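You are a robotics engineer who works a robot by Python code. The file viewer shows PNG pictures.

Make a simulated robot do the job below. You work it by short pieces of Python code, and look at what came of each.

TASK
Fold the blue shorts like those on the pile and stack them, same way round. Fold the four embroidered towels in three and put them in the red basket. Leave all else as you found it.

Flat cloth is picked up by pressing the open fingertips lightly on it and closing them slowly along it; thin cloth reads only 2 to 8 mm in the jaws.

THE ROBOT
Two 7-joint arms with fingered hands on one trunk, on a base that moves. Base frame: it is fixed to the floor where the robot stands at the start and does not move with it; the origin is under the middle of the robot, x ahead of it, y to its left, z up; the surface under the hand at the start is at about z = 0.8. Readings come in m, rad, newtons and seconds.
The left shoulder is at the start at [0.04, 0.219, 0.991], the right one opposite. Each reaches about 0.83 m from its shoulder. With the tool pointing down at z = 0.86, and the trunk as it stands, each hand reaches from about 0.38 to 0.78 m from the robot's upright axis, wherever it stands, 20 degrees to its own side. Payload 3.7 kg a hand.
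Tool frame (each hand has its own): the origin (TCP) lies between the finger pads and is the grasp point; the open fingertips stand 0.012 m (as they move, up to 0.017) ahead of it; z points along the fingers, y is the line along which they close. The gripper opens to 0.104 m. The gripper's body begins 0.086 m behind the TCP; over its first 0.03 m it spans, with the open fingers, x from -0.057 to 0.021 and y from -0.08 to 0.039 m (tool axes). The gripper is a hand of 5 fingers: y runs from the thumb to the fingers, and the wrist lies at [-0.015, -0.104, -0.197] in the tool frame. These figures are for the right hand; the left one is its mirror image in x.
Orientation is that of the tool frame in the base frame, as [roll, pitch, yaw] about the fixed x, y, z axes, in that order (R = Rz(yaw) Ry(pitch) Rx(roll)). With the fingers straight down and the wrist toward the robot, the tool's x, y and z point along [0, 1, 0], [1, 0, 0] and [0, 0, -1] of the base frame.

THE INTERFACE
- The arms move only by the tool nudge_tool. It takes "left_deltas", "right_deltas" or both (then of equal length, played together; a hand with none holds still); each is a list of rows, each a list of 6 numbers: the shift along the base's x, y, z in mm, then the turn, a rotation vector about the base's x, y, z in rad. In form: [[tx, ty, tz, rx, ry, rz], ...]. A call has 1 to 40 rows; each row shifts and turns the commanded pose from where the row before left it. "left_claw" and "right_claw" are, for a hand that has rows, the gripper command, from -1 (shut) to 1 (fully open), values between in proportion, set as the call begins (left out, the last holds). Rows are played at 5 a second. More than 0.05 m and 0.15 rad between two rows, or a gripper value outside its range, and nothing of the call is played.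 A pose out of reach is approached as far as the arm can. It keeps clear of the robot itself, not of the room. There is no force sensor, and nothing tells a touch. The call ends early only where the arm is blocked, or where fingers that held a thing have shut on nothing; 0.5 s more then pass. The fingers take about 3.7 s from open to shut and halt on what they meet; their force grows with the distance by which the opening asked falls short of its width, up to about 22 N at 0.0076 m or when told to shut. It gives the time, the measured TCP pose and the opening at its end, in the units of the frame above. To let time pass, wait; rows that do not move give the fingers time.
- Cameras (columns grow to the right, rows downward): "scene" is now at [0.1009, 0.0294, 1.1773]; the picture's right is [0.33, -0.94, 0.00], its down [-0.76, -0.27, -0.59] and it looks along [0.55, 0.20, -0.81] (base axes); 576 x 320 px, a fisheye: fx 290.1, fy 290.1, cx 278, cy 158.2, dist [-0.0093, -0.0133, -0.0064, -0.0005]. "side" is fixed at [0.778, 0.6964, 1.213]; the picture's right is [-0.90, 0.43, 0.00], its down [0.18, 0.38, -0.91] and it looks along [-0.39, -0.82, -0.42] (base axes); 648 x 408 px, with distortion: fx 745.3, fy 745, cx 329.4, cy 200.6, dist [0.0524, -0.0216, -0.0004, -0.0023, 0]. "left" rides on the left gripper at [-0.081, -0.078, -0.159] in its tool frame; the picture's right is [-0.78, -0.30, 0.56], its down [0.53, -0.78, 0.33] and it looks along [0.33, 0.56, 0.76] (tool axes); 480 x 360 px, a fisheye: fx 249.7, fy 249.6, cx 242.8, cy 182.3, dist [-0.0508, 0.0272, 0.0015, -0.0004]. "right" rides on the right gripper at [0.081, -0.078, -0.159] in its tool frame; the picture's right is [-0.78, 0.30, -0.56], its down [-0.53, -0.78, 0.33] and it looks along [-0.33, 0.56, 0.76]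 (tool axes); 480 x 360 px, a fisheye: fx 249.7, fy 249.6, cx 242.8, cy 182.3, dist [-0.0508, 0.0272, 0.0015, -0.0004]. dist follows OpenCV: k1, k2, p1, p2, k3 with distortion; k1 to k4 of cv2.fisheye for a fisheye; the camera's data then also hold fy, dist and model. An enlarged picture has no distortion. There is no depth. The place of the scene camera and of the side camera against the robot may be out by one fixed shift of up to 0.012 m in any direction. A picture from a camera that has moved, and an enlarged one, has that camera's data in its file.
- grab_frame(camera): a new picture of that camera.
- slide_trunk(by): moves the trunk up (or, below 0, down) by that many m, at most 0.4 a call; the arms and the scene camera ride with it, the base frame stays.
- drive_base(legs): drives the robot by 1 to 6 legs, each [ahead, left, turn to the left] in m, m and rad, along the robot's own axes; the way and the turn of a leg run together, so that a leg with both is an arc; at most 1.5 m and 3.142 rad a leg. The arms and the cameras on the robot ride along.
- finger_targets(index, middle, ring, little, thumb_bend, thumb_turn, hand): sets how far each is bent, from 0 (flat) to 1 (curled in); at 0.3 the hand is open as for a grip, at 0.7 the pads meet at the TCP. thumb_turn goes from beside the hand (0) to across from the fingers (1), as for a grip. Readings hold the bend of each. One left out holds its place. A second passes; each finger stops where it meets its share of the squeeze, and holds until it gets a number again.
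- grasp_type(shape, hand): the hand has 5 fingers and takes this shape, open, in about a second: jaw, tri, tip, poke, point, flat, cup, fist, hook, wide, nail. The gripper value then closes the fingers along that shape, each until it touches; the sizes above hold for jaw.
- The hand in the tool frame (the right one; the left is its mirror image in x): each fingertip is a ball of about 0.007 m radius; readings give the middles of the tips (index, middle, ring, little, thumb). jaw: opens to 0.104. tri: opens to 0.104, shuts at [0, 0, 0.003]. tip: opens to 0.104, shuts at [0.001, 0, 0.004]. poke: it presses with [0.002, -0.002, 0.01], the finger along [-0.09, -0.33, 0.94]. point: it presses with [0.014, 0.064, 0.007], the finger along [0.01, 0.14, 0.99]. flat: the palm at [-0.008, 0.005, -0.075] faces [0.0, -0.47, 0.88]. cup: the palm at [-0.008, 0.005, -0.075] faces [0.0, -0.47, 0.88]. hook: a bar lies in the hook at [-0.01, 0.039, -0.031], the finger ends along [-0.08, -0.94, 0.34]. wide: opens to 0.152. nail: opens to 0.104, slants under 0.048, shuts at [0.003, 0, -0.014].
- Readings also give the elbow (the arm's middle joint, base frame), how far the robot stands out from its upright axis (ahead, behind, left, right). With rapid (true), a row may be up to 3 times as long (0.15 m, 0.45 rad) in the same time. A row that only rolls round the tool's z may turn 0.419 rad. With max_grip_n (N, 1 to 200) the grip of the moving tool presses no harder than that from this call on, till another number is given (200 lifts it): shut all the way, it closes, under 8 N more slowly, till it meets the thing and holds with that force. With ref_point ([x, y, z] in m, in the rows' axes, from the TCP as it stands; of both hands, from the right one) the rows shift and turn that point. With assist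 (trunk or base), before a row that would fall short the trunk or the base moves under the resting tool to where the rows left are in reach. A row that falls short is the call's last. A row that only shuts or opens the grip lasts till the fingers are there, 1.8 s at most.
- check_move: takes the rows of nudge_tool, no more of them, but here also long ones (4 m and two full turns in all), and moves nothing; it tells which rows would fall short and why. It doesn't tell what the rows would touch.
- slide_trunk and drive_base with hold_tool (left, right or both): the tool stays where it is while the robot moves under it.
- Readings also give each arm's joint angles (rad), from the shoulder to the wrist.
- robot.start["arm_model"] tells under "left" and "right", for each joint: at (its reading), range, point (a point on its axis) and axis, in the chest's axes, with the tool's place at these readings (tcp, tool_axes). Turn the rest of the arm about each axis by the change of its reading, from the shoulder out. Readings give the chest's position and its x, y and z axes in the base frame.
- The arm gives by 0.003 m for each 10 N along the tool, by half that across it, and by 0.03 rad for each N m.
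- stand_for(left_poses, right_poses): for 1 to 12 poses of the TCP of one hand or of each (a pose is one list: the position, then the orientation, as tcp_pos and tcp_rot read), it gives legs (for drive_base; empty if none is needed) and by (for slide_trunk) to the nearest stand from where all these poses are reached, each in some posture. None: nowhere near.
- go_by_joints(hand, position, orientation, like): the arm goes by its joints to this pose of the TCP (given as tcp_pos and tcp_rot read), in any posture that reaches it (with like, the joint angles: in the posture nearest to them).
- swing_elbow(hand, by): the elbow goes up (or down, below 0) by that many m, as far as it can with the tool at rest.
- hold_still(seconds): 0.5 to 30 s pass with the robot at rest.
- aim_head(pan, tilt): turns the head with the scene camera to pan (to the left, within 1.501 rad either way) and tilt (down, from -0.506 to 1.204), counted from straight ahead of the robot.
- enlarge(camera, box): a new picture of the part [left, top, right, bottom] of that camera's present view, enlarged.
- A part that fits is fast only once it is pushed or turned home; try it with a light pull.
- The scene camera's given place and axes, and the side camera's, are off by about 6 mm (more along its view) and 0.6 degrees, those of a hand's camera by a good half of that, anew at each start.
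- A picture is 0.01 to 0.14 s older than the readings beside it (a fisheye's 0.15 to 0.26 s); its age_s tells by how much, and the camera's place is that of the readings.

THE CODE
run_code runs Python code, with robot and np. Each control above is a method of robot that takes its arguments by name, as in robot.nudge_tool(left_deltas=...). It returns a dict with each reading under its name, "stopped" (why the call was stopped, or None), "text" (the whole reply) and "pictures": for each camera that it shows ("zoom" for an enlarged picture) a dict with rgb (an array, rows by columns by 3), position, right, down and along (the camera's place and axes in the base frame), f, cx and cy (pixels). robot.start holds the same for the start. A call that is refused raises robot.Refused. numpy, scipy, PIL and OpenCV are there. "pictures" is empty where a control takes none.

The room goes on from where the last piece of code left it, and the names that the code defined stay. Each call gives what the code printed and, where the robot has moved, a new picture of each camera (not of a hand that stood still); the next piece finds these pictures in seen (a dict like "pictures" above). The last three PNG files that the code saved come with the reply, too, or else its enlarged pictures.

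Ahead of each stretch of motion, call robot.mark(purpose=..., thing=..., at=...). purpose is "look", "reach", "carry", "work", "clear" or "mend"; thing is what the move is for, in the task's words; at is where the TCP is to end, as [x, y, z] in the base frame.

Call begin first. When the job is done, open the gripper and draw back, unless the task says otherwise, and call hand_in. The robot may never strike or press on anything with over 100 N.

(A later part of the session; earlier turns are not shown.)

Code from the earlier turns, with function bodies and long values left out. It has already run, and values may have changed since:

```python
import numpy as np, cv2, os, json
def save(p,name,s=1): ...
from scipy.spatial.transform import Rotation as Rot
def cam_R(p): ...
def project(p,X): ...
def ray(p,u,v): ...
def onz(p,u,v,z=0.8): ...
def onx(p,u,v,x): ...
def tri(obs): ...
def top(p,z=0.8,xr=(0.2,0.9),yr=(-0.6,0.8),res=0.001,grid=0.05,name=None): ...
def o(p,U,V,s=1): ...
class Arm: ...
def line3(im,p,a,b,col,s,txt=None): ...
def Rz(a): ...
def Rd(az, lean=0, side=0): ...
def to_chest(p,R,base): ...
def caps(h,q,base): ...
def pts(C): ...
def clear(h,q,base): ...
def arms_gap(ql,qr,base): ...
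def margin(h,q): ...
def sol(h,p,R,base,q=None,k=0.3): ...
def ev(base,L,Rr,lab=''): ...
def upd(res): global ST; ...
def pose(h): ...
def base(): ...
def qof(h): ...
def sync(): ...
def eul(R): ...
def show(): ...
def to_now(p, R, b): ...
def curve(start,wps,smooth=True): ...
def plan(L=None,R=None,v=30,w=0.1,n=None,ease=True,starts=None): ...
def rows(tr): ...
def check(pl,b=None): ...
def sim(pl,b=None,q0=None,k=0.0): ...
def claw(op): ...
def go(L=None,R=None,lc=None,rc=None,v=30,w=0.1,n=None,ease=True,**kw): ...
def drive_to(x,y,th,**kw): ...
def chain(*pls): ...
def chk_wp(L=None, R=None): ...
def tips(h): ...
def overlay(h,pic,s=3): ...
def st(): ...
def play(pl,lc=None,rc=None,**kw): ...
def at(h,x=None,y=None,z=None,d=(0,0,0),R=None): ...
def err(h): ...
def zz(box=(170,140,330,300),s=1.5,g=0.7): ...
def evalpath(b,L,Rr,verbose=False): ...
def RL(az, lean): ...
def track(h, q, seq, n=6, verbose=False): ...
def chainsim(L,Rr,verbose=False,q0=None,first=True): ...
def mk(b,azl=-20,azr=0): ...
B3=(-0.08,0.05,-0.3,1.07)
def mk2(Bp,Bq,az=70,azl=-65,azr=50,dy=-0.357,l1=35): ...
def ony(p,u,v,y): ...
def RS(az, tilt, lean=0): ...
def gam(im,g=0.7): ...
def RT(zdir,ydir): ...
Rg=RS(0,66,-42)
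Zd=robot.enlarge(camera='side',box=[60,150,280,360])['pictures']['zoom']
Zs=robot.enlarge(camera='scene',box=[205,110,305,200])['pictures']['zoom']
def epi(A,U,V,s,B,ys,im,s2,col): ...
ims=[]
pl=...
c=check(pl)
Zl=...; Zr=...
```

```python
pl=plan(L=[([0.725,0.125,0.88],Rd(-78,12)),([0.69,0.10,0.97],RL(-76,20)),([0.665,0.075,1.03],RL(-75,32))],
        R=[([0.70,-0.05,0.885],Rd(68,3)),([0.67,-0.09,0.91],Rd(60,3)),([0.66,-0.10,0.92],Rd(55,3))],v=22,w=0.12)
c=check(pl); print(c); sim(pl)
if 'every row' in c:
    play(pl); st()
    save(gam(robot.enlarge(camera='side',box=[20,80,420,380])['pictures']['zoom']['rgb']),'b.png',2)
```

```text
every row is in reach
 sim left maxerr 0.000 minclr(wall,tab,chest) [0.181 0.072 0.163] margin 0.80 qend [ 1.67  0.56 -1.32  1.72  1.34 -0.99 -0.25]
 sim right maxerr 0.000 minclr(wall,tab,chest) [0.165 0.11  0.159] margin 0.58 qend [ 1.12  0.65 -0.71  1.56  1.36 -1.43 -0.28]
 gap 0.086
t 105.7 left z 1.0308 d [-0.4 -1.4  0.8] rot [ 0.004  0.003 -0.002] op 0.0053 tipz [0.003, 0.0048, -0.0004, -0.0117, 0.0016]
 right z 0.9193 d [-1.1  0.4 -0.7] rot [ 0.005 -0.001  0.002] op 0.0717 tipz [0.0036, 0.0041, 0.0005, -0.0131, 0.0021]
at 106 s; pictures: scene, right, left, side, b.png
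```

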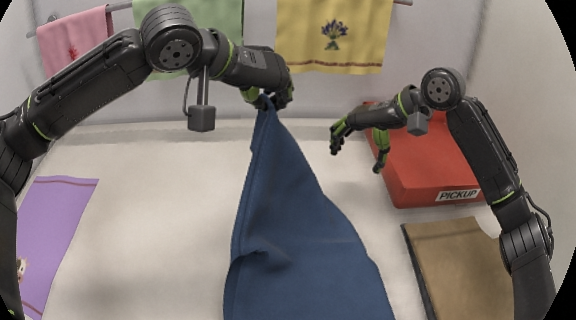

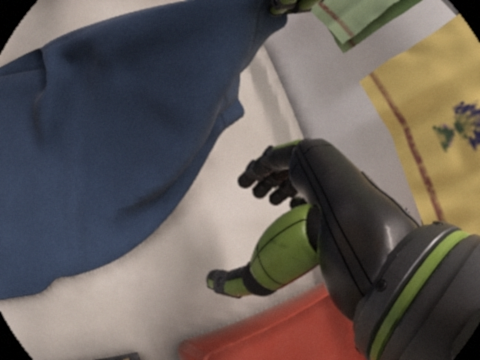

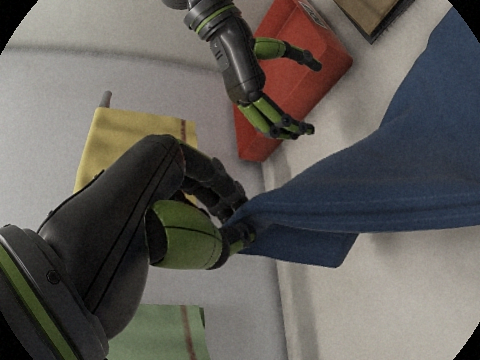

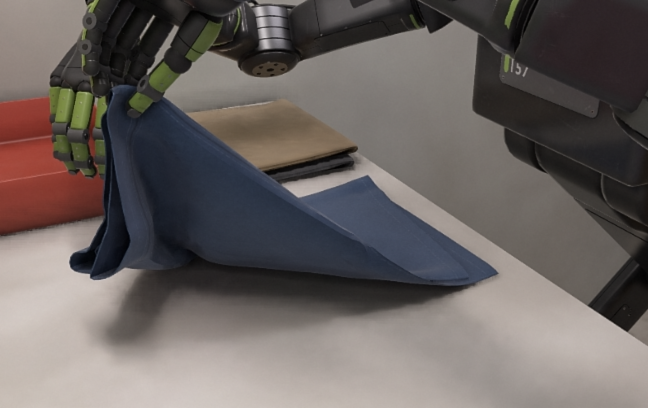

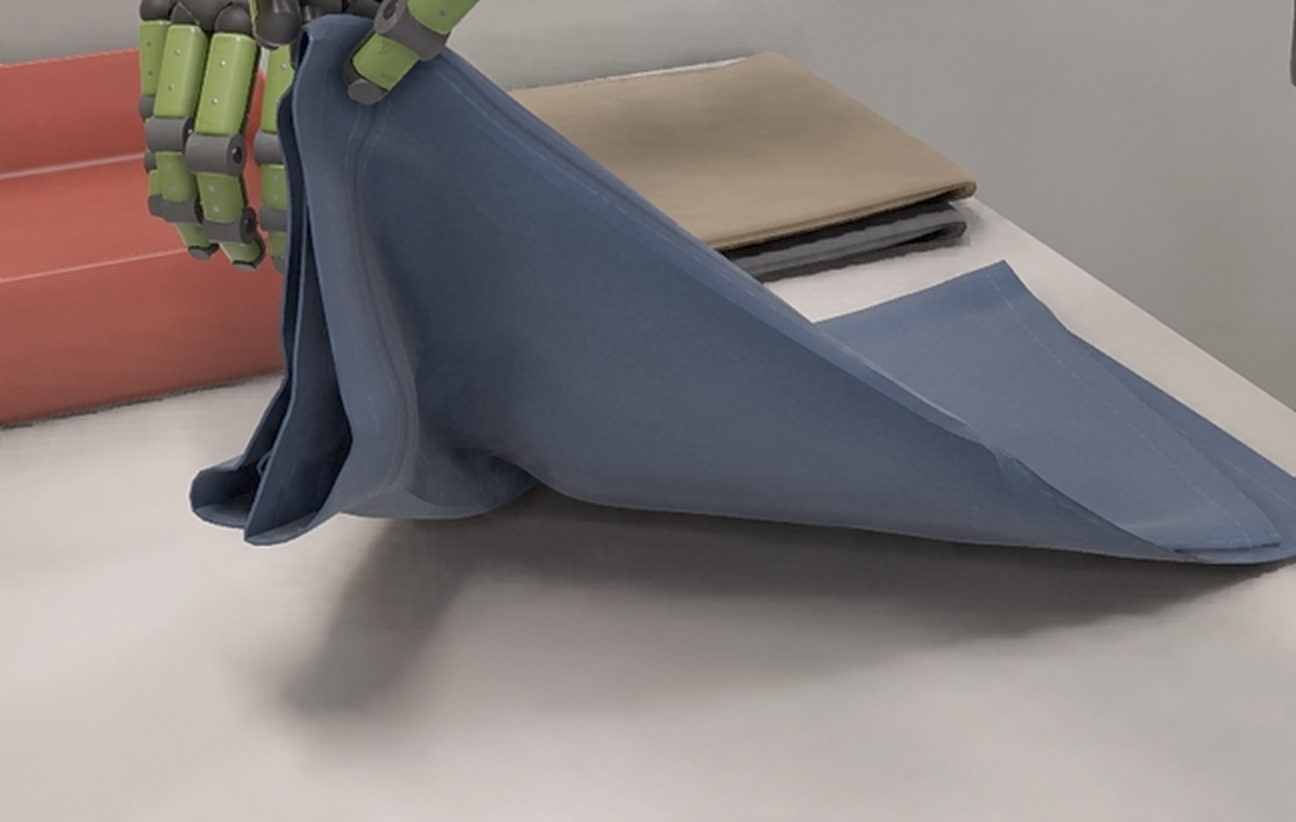

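```python
pl=plan(L=[([0.675,0.04,0.995],RL(-76,26)),([0.68,0.05,0.955],RL(-76,20)),([0.68,0.10,0.925],Rot.from_euler('y',-14,degrees=True).as_matrix()@Rd(-77,10))],v=16,w=0.1)
c=check(pl); print(c); sim(pl)
if 'every row' in c:
    play(pl); st()
    save(gam(robot.enlarge(camera='side',box=[20,160,320,390])['pictures']['zoom']['rgb']),'b.png',1.5)
```

```text
every row is in reach
 sim left maxerr 0.000 minclr(wall,tab,chest) [0.25  0.176 0.174] margin 0.80 qend [ 1.42  0.6  -1.27  1.5   1.7  -0.91 -0.65]
t 112.2 left z 0.9254 d [-0.1 -1.5  0.4] rot [ 0.001  0.001 -0.002] op 0.0053 tipz [0.003, 0.0048, -0.0004, -0.0117, 0.0016]
 right z 0.9192 d [-1.   0.7 -0.8] rot [ 0.004 -0.     0.002] op 0.0717 tipz [0.0036, 0.0041, 0.0005, -0.0131, 0.0021]
at 112 s; pictures: scene, left, side, b.png
```

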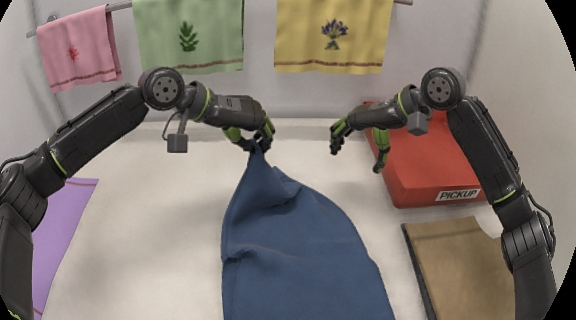

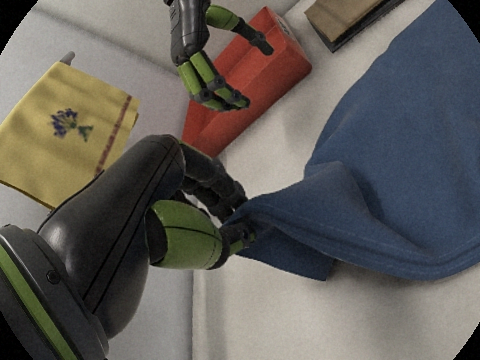

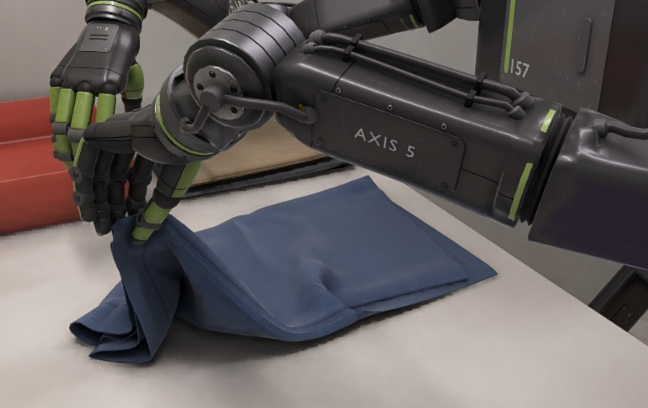

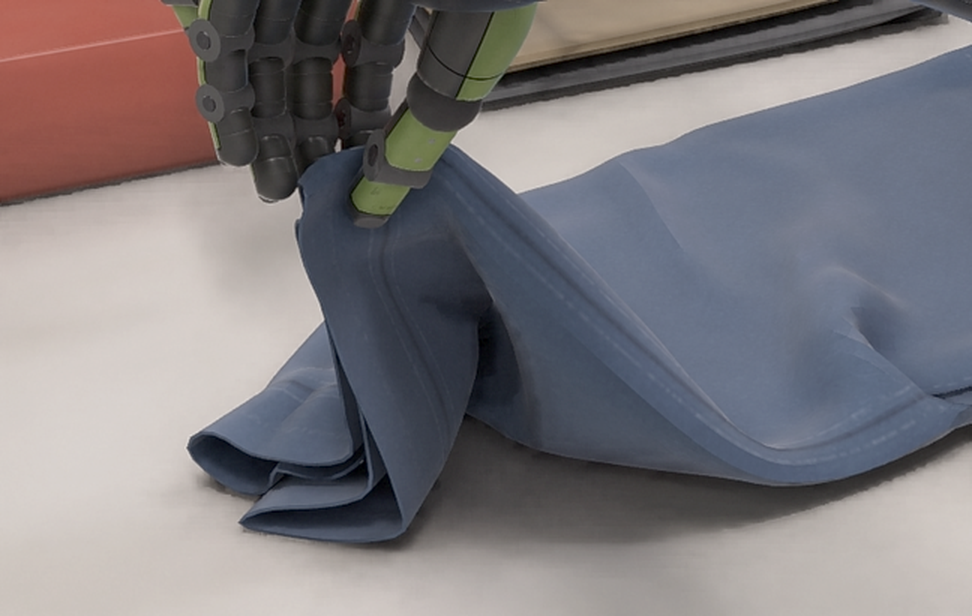

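```python
pl=plan(L=[([0.692,0.16,0.905],Rot.from_euler('y',-8,degrees=True).as_matrix()@Rd(-77,15)),([0.708,0.21,0.865],Rd(-75,18)),([0.718,0.228,0.828],Rd(-72,18))],
        R=[([0.67,-0.06,0.91],Rd(60,3)),([0.68,-0.02,0.90],Rd(68,3)),([0.69,0.01,0.885],Rd(75,3))],v=16,w=0.1)
c=check(pl); print(c); sim(pl)
if 'every row' in c:
    play(pl); st()
    Zr=robot.enlarge(camera='right',box=[100,70,330,320])['pictures']['zoom']
    save(gam(top(Zr,z=0.81,xr=(0.56,0.82),yr=(-0.08,0.28),res=0.0004,grid=0.02)),'a.png'); save(gam(robot.enlarge(camera='scene',box=[180,130,360,260])['pictures']['zoom']['rgb']),'b.png',1.5)
```

```text
every row is in reach
 sim left maxerr 0.000 minclr(wall,tab,chest) [0.197 0.075 0.198] margin 0.80 qend [ 1.2   0.65 -1.12  1.04  2.06 -1.08 -1.15]
 sim right maxerr 0.000 minclr(wall,tab,chest) [0.163 0.11  0.155] margin 0.58 qend [ 1.21  0.33 -0.83  1.18  1.42 -1.41 -0.65]
 gap 0.113
t 116.0 left z 0.8289 d [ 0.3 -1.7  0.9] rot [-0.001  0.002 -0.002] op 0.0053 tipz [0.0041, 0.0048, -0.0004, -0.0117, 0.0016]
 right z 0.8850 d [-1.   2.1  0. ] rot [-0.001  0.004 -0.002] op 0.0717 tipz [0.0036, 0.0041, 0.0005, -0.0131, 0.0021]
at 116 s; pictures: scene, right, left, side, a.png, b.png
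```

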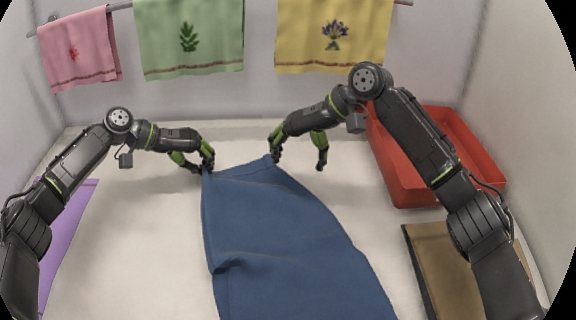

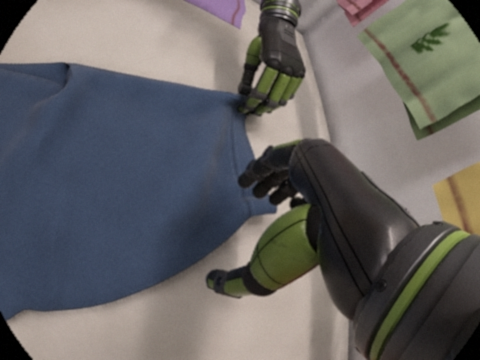

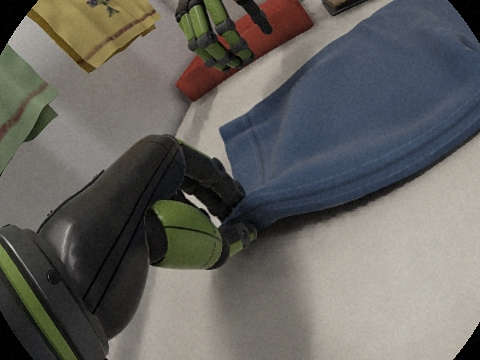

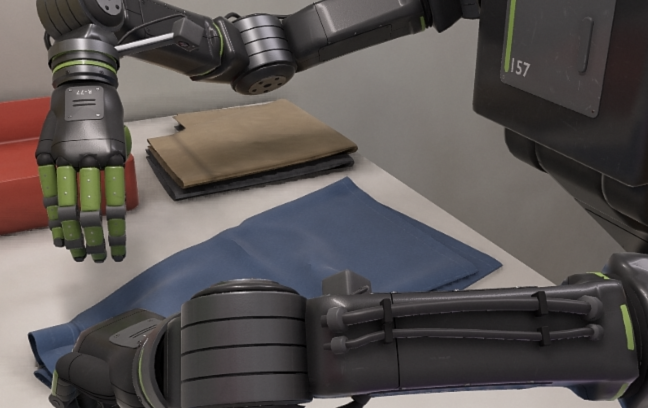

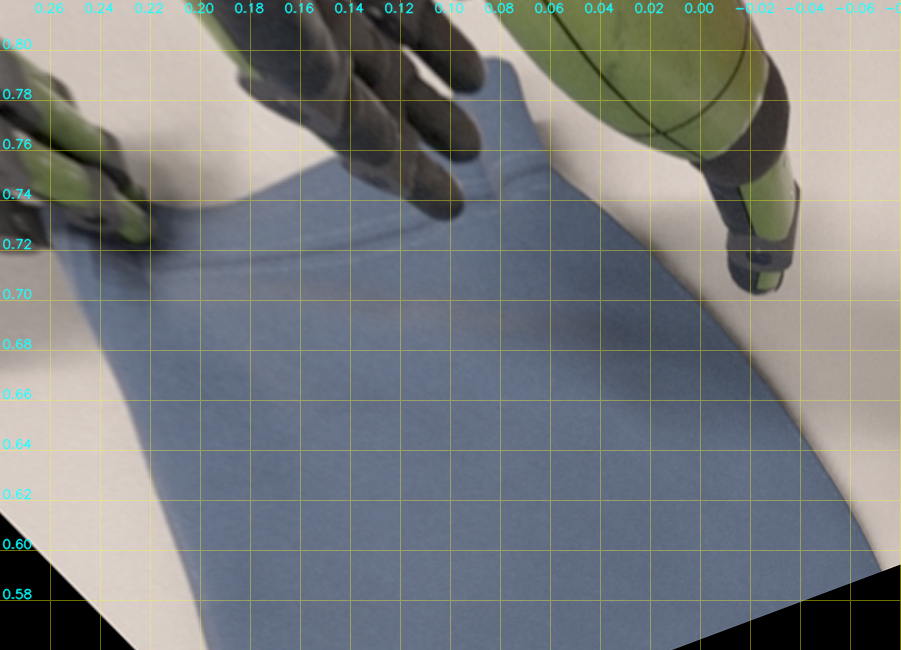

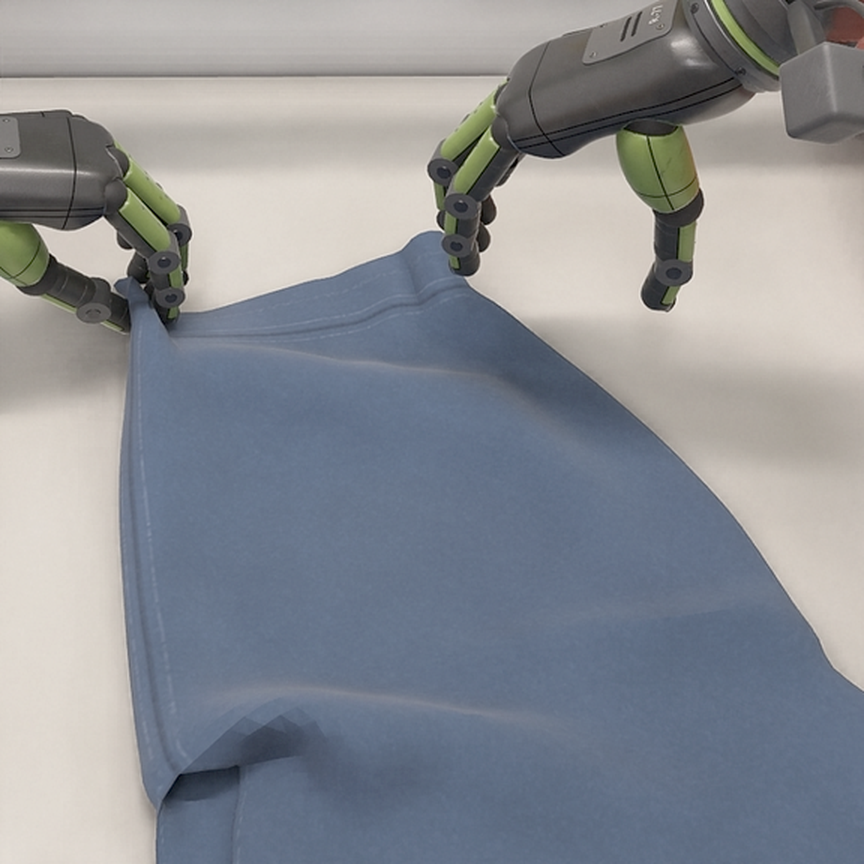

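```python
Zd=robot.enlarge(camera='side',box=[10,300,130,408])['pictures']['zoom']; save(gam(Zd['rgb']),'a.png',2)
Zl=robot.enlarge(camera='left',box=[200,90,310,220])['pictures']['zoom']; save(gam(Zl['rgb']),'b.png',2)
save(gam(top(Zd,z=0.808,xr=(0.66,0.82),yr=(0.0,0.24),res=0.0003,grid=0.02)),'c.png')
```

```text
at 116 s; pictures: a.png, b.png, c.png
```

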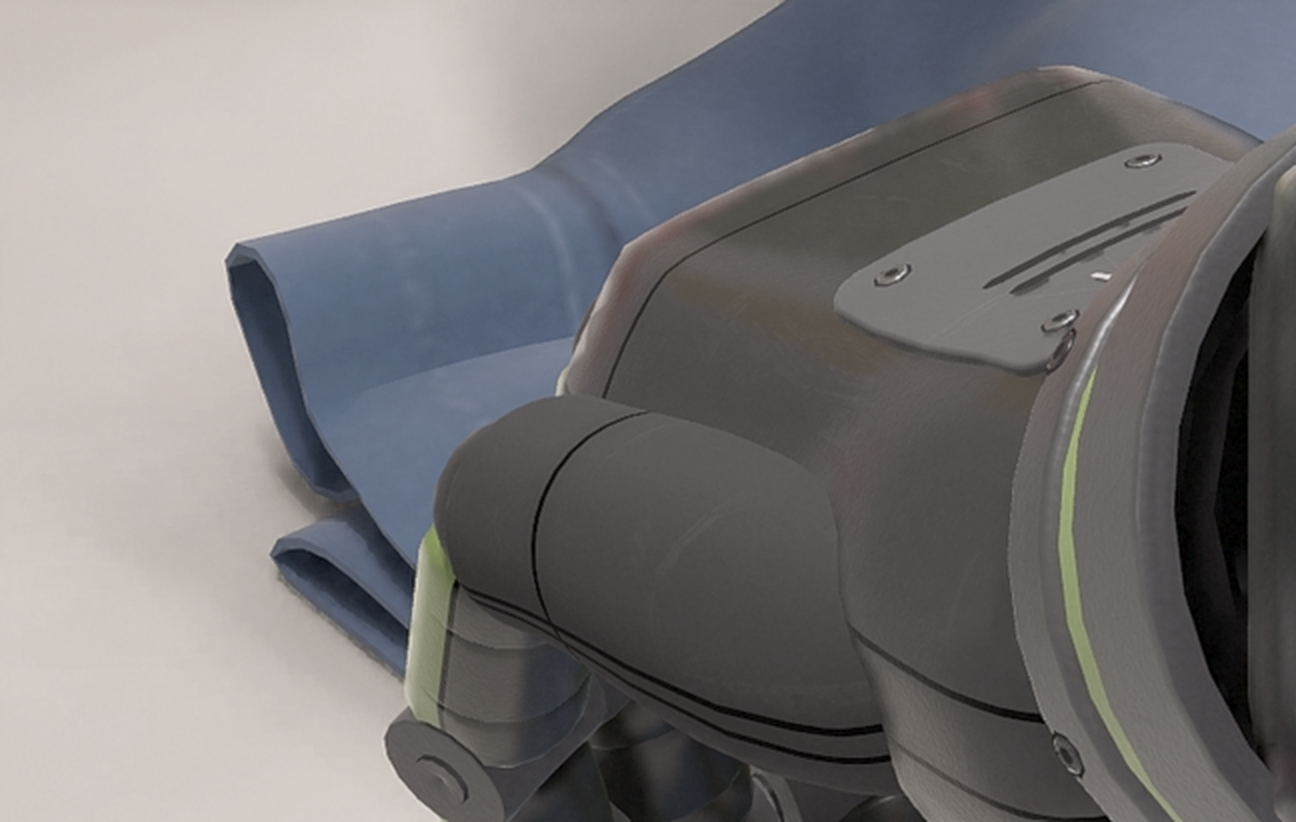

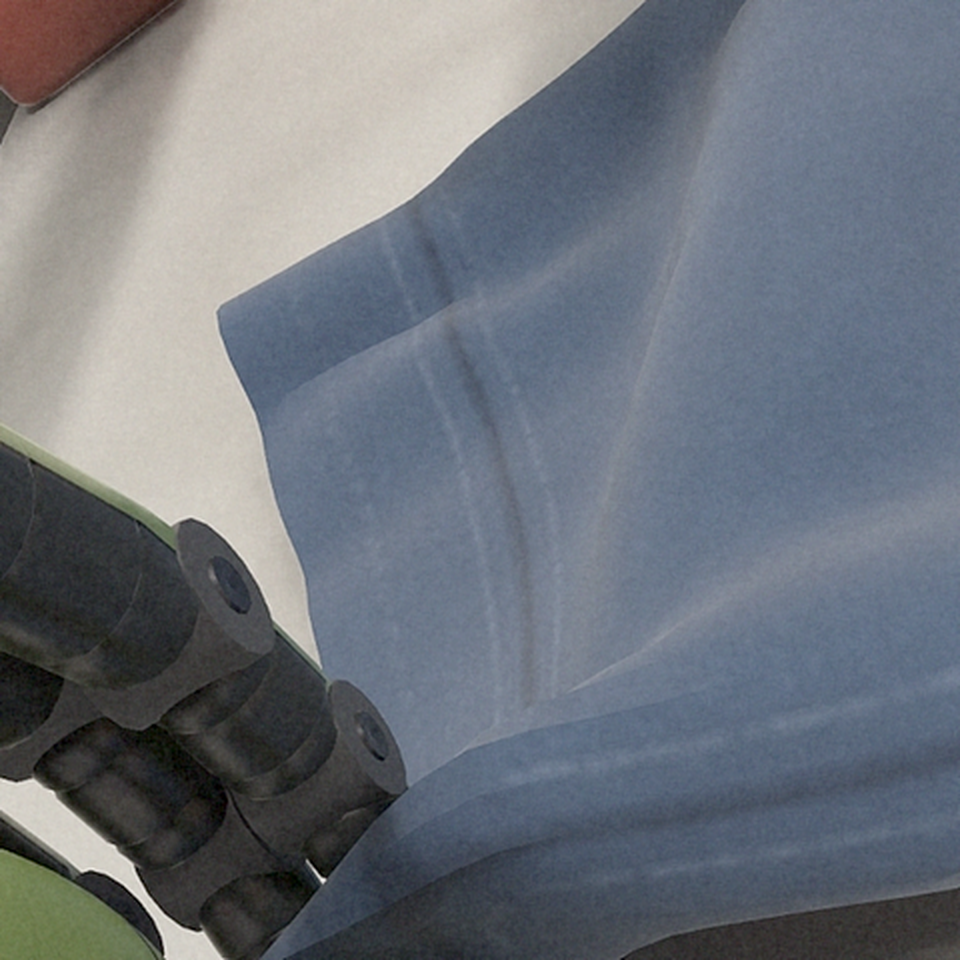

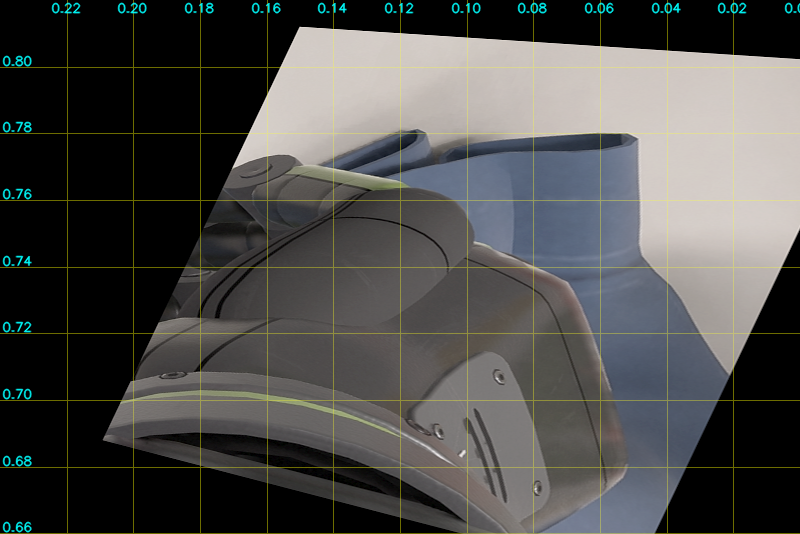

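```python
robot.mark(purpose='clear',thing='blue shorts',at=[0.6,0.2,0.9])
go(L=[at('left',d=(0,0.004,0.002))],n=5,ease=False,lc=0.045)
Lp=to_now([0.35,0.13,0.90],Rd(-15),B3); Rp=to_now([0.37,-0.10,0.90],Rd(10),B3); print(Lp[0],Rp[0])
pl=plan(L=[([0.715,0.245,0.87],Rd(-70,12)),([0.62,0.27,0.91],Rd(-35)),Lp],R=[([0.685,0.01,0.895],Rd(70)),([0.64,0.02,0.905],Rd(48)),Rp],v=32,w=0.13)
c=check(pl); print(c); sim(pl)
if 'every row' in c:
    play(pl,rc=0.05)
    robot.mark(purpose='reach',thing='blue shorts',at=[0.35,0.13,0.9])
    drive_to(*B3[:3]); upd(robot.aim_head(pan=0.2,tilt=0.85)); show()
```

```text
[0.4987 0.2662 0.901 ] [0.5853 0.0522 0.901 ]
every row is in reach
 sim left maxerr 0.000 minclr(wall,tab,chest) [0.196 0.077 0.084] margin 0.06 qend [ 1.54  1.11 -1.42  2.45  1.03 -1.53  1.36]
 sim right maxerr 0.000 minclr(wall,tab,chest) [0.219 0.096 0.155] margin 0.36 qend [ 1.14  0.37 -0.97  1.93  0.82 -1.64  0.74]
 gap 0.055
t 125.2 base [-0.08   0.053 -0.302  1.072] out [0.55, 0.39, 0.56, 0.38]
left [0.3503 0.1316 0.9018] cmd-d [ 0.8  0.1 -0.6] az -15 z [ 0. -0. -1.] open 0.0458 q [ 1.53  1.1  -1.4   2.45  1.03 -1.54  1.37] elb [0.2559, 0.4641, 1.069] clr [0.326 0.168 0.082]
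right [ 0.371  -0.0956  0.9007] cmd-d [ 0.9 -0.3 -0.6] az 10 z [ 0.  0. -1.] open 0.05 q [ 1.14  0.36 -0.97  1.93  0.81 -1.64  0.74] elb [0.1291, -0.3448, 0.9561] clr [0.161 0.167 0.156]
at 125 s; pictures: scene, right, left, side
```

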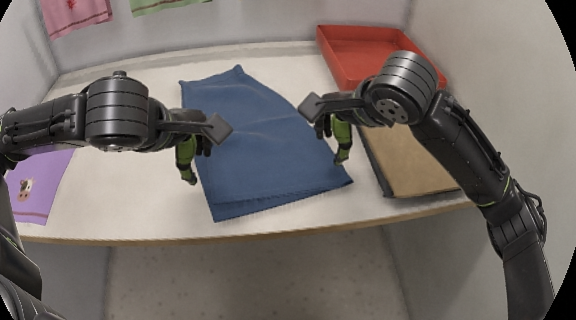

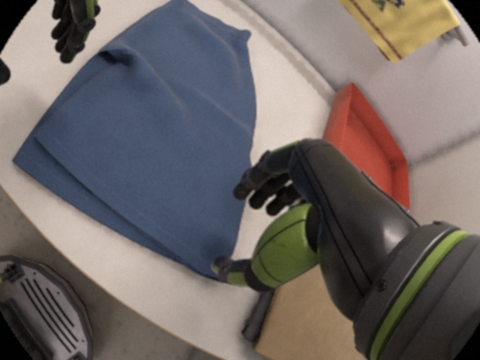

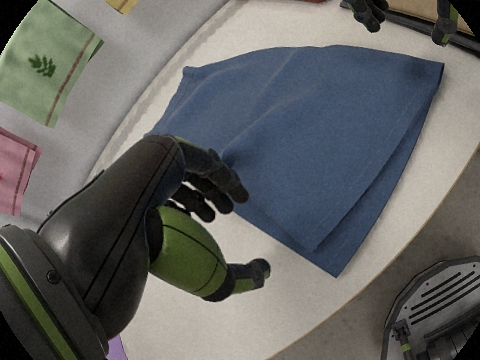

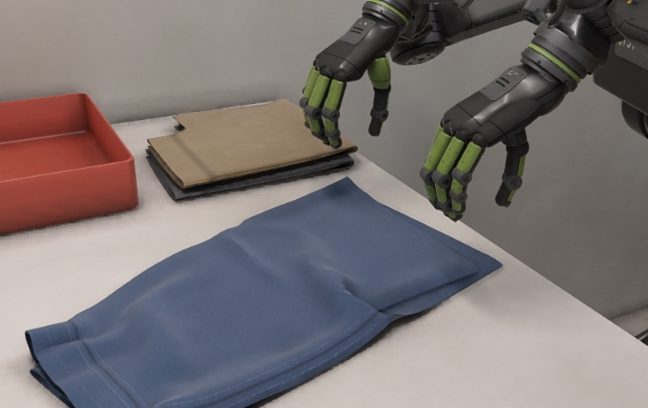

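```python
P13=dict(seen)
Zs=robot.enlarge(camera='scene',box=[190,140,370,240])['pictures']['zoom']; Zr=robot.enlarge(camera='right',box=[0,100,260,320])['pictures']['zoom']; Zl=robot.enlarge(camera='left',box=[240,40,460,290])['pictures']['zoom']
a=[top(k,z=0.805,xr=(0.24,0.46),yr=(-0.2,0.2),res=0.0005,grid=0.02) for k in (Zs,Zr,Zl)]
save(gam(np.vstack(a)),'a.png'); save(gam(top(P13['scene'],z=0.806,xr=(0.22,0.85),yr=(-0.3,0.35),res=0.0008)),'b.png')
```

```text
at 125 s; pictures: a.png, b.png
```

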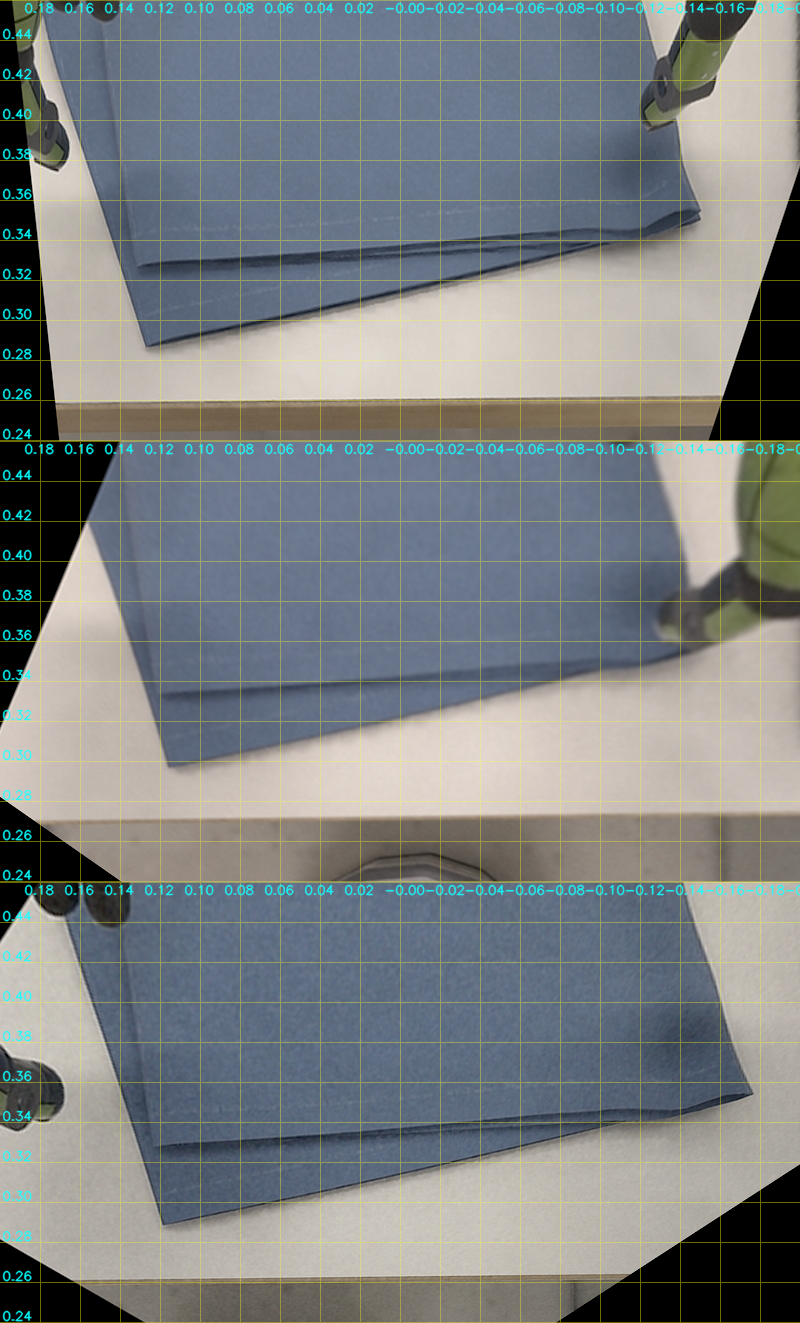

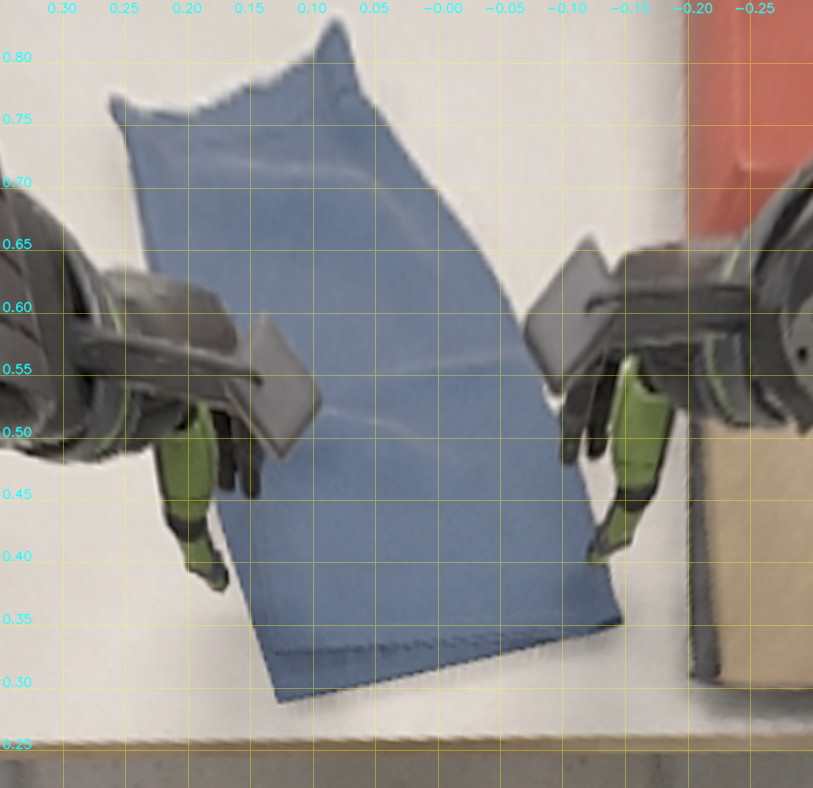

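```python
robot.mark(purpose='work',thing='blue shorts',at=[0.337,0.09,0.815])
azl,azr=-3,27
ur=np.array([np.cos(np.radians(12.5)),np.sin(np.radians(12.5)),0])
Lf=np.array([0.3365,0.090,0]); Rf=np.array([0.385,-0.095,0]); Z=lambda z:np.array([0,0,z])
lean=-8; dz=0.0375*np.sin(np.radians(8))
pl=plan(L=[(Lf+[0.022,0,0]+Z(0.85),Rd(azl,lean)),(Lf+[0.022,0,0]+Z(0.816+dz),Rd(azl,lean))],R=[(Rf-0.014*ur+Z(0.85),Rd(azr,lean)),(Rf-0.014*ur+Z(0.8145+dz),Rd(azr,lean))],v=16)
c=check(pl); print(c); sim(pl)
if 'every row' in c:
    play(pl,lc=0.06,rc=0.06); st()
    go(L=[at('left',d=(-0.022,0,0))],R=[at('right',d=0.014*ur)],n=4); st()
    zz(box=(170,150,350,330))
    save(gam(robot.enlarge(camera='scene',box=[190,140,370,240])['pictures']['zoom']['rgb']),'b.png',2)
```

```text
every row is in reach
 sim left maxerr 0.000 minclr(wall,tab,chest) [0.325 0.091 0.083] margin 0.06 qend [ 1.38  0.86 -1.52  2.25  0.91 -1.6   1.62]
 sim right maxerr 0.000 minclr(wall,tab,chest) [0.16  0.089 0.151] margin 0.36 qend [ 1.05  0.37 -1.04  1.75  0.94 -1.47  0.36]
 gap 0.010
t 127.4 left z 0.8217 d [ 0.3 -0.5  0.5] rot [-0.    -0.002  0.001] op 0.0574 tipz [0.0048, 0.0033, 0.0003, -0.0123, 0.0026]
 right z 0.8199 d [ 0.3 -0.2  0.2] rot [ 0.003 -0.002 -0.   ] op 0.0581 tipz [0.0041, 0.0033, 0.0, -0.0114, 0.0033]

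t 128.7 left z 0.8221 d [0.8 0.  0.9] rot [-0.    -0.003 -0.   ] op 0.0588 tipz [0.0041, 0.0033, 0.0003, -0.0123, 0.0026]
 right z 0.8198 d [ 0.1 -1.   0.1] rot [ 0.004 -0.003  0.001] op 0.0584 tipz [0.0039, 0.0036, 0.0, -0.0114, 0.0033]
at 129 s; pictures: scene, right, left, side, a.png, b.png
```

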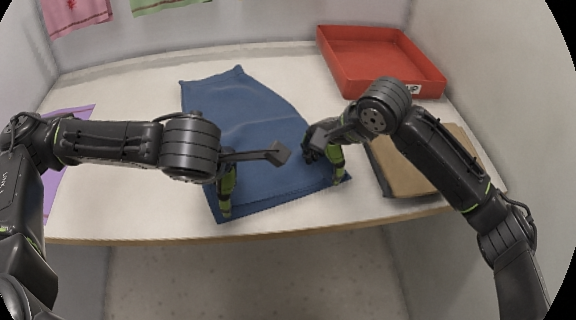

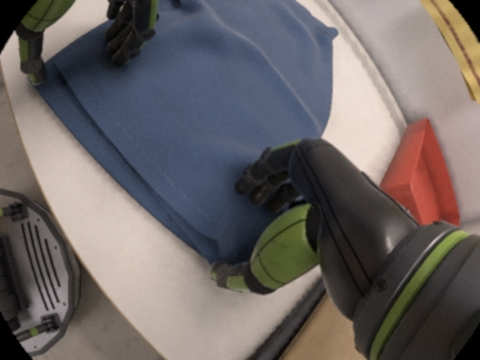

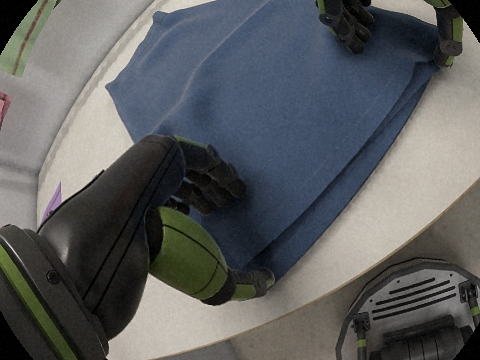

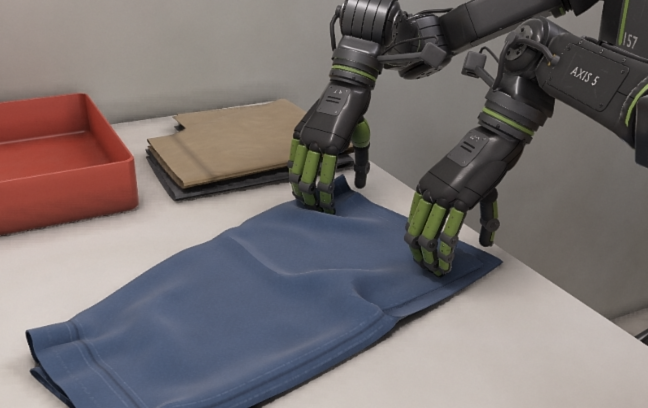

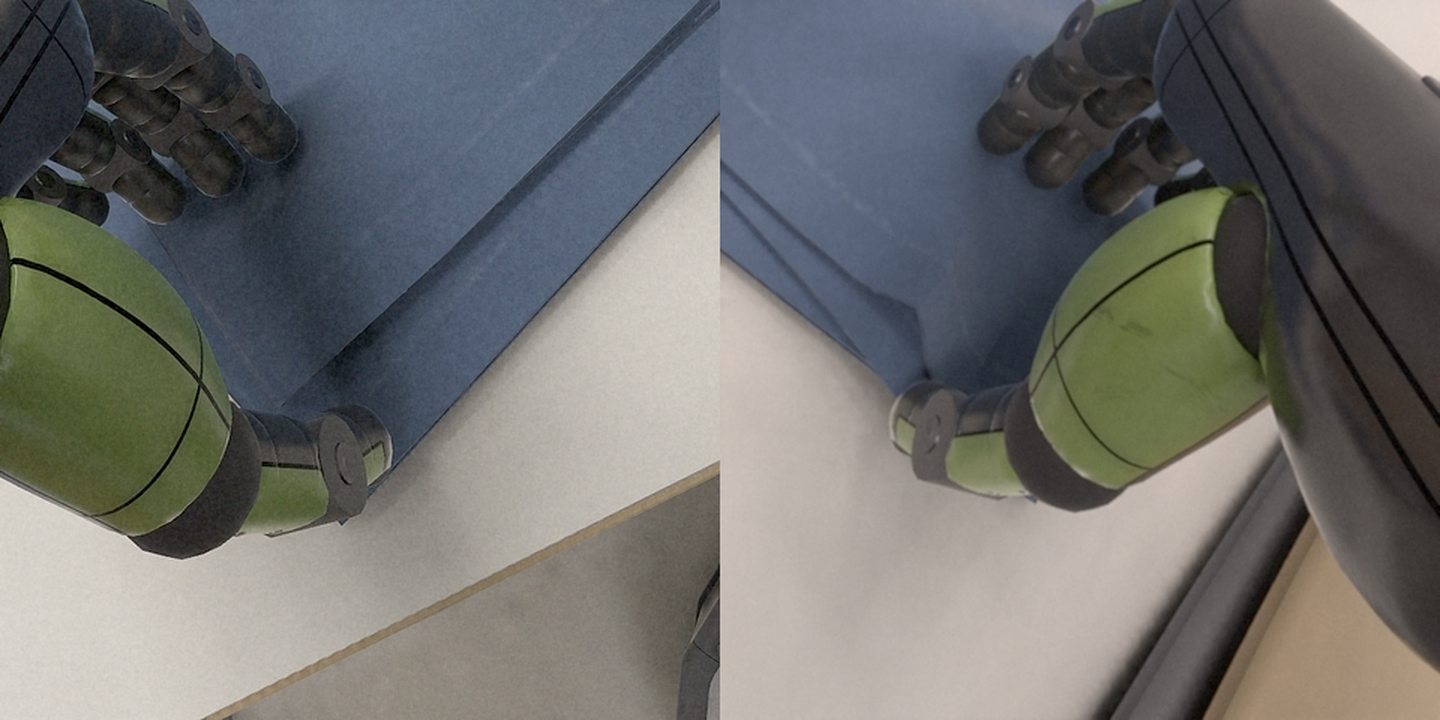

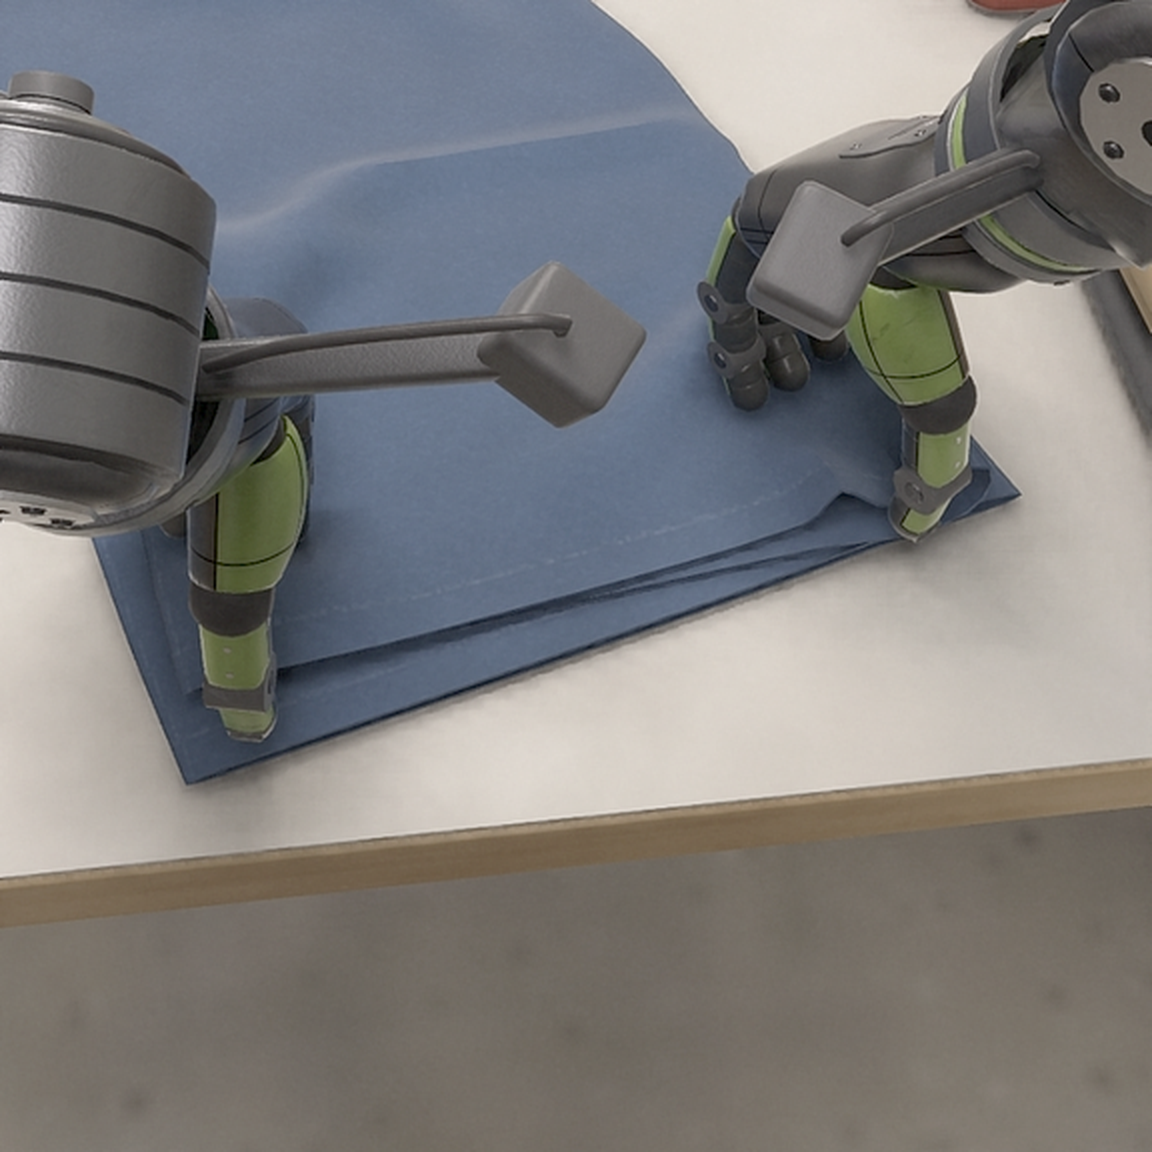

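```python
go(R=[at('right',z=0.8162),at('right',z=0.8162,d=0.014*ur)],n=5,ease=False); st()
zz(box=(170,150,350,330))
save(gam(robot.enlarge(camera='scene',box=[290,140,370,210])['pictures']['zoom']['rgb']),'b.png',1.5)
```

```text
t 130.5 left z 0.8220 d [ 0.3 -0.4  0.8] rot [-0.    -0.002  0.001] op 0.0584 tipz [0.0032, 0.0033, 0.0003, -0.0123, 0.0026]
 right z 0.8190 d [0.2 0.1 2.8] rot [ 0.006 -0.008  0.004] op 0.0584 tipz [0.0033, 0.0037, 0.0, -0.0114, 0.0033]
at 131 s; pictures: scene, right, side, a.png, b.png
```

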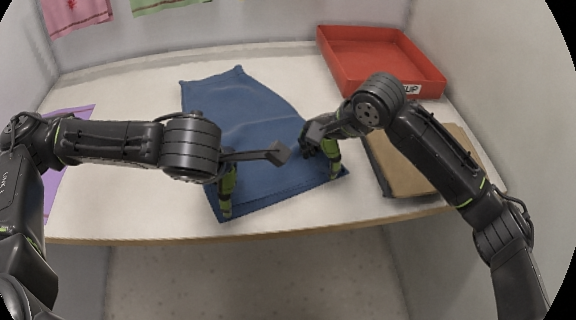

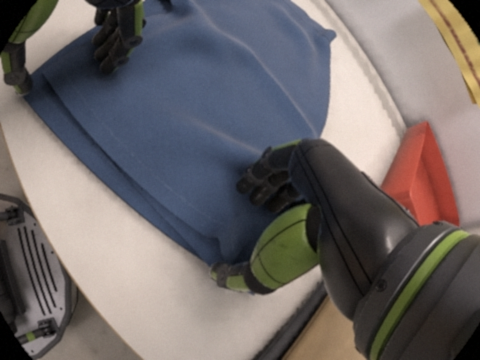

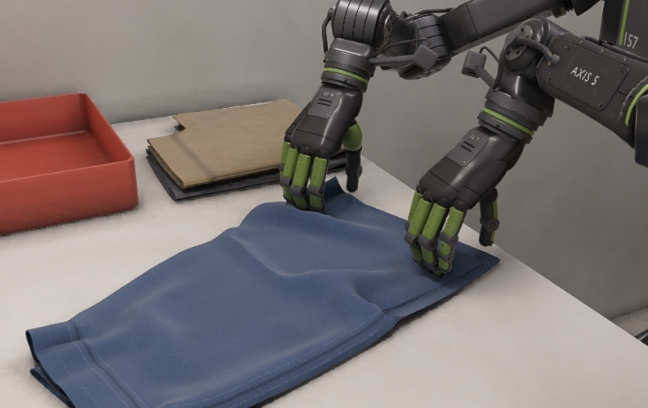

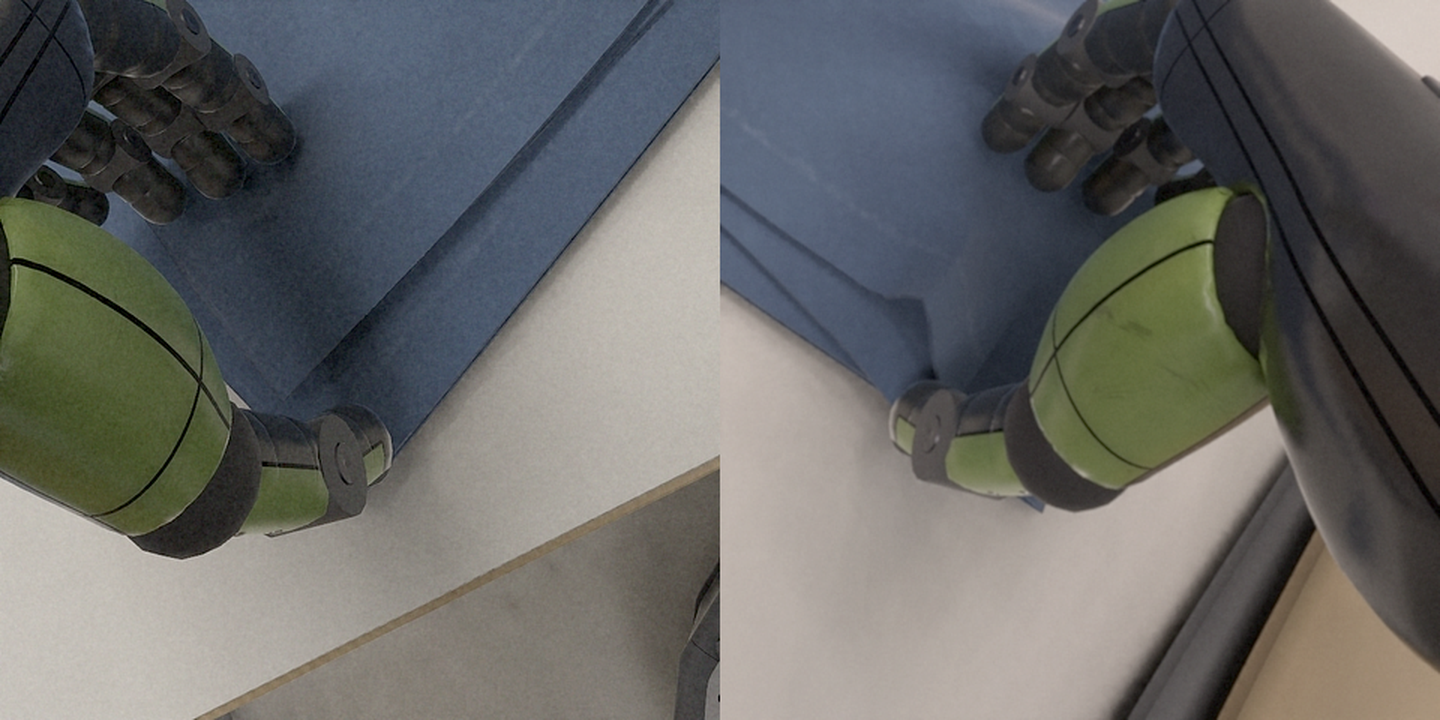

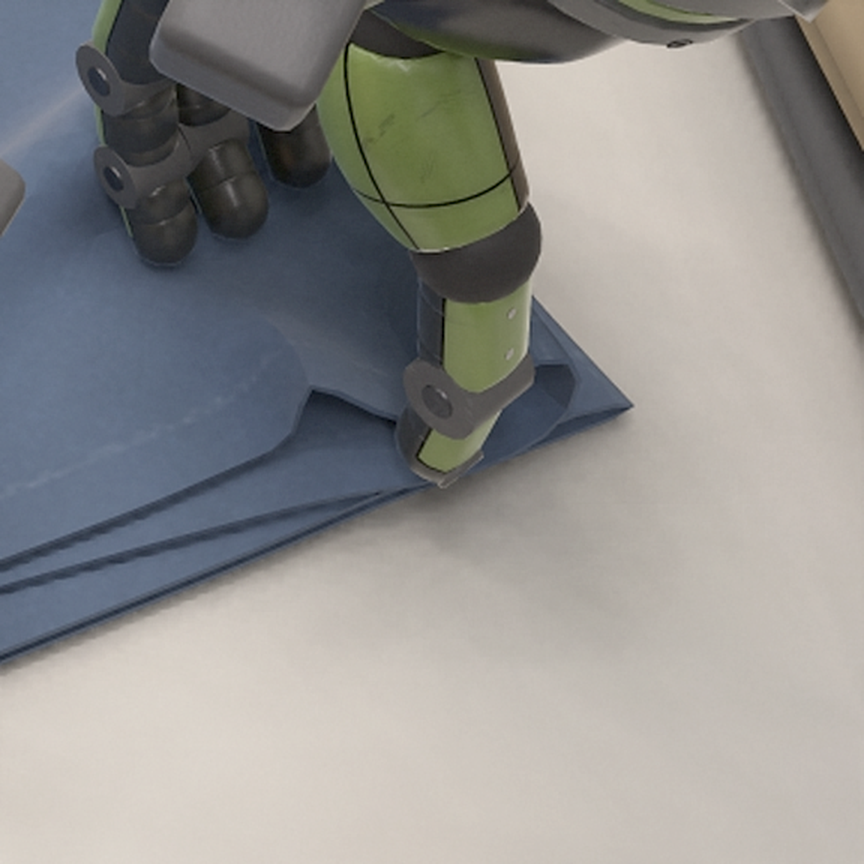

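```python
go(L=[at('left',z=0.8115,d=(0.001,0,0),R=Rd(azl,3.5))],R=[at('right',z=0.8098,d=(0.001,0,0),R=Rd(azr,2.2))],n=4,ease=False); st(); print(tips('left')[4],tips('right')[4])
save(gam(robot.enlarge(camera='scene',box=[190,140,370,240])['pictures']['zoom']['rgb']),'b.png',2)
```

```text
t 132.0 left z 0.8161 d [-0.7 -1.3  4.6] rot [-0.004  0.009 -0.   ] op 0.0605 tipz [0.0041, 0.0041, 0.0003, -0.0123, 0.0026]
 right z 0.8128 d [-0.2 -0.5  3. ] rot [-0.001 -0.006 -0.   ] op 0.0605 tipz [0.0041, 0.0037, 0.0, -0.0114, 0.0033]

[0.2992 0.0921 0.8115] [ 0.3654 -0.1096  0.8078]
at 132 s; pictures: scene, right, left, side, b.png
```

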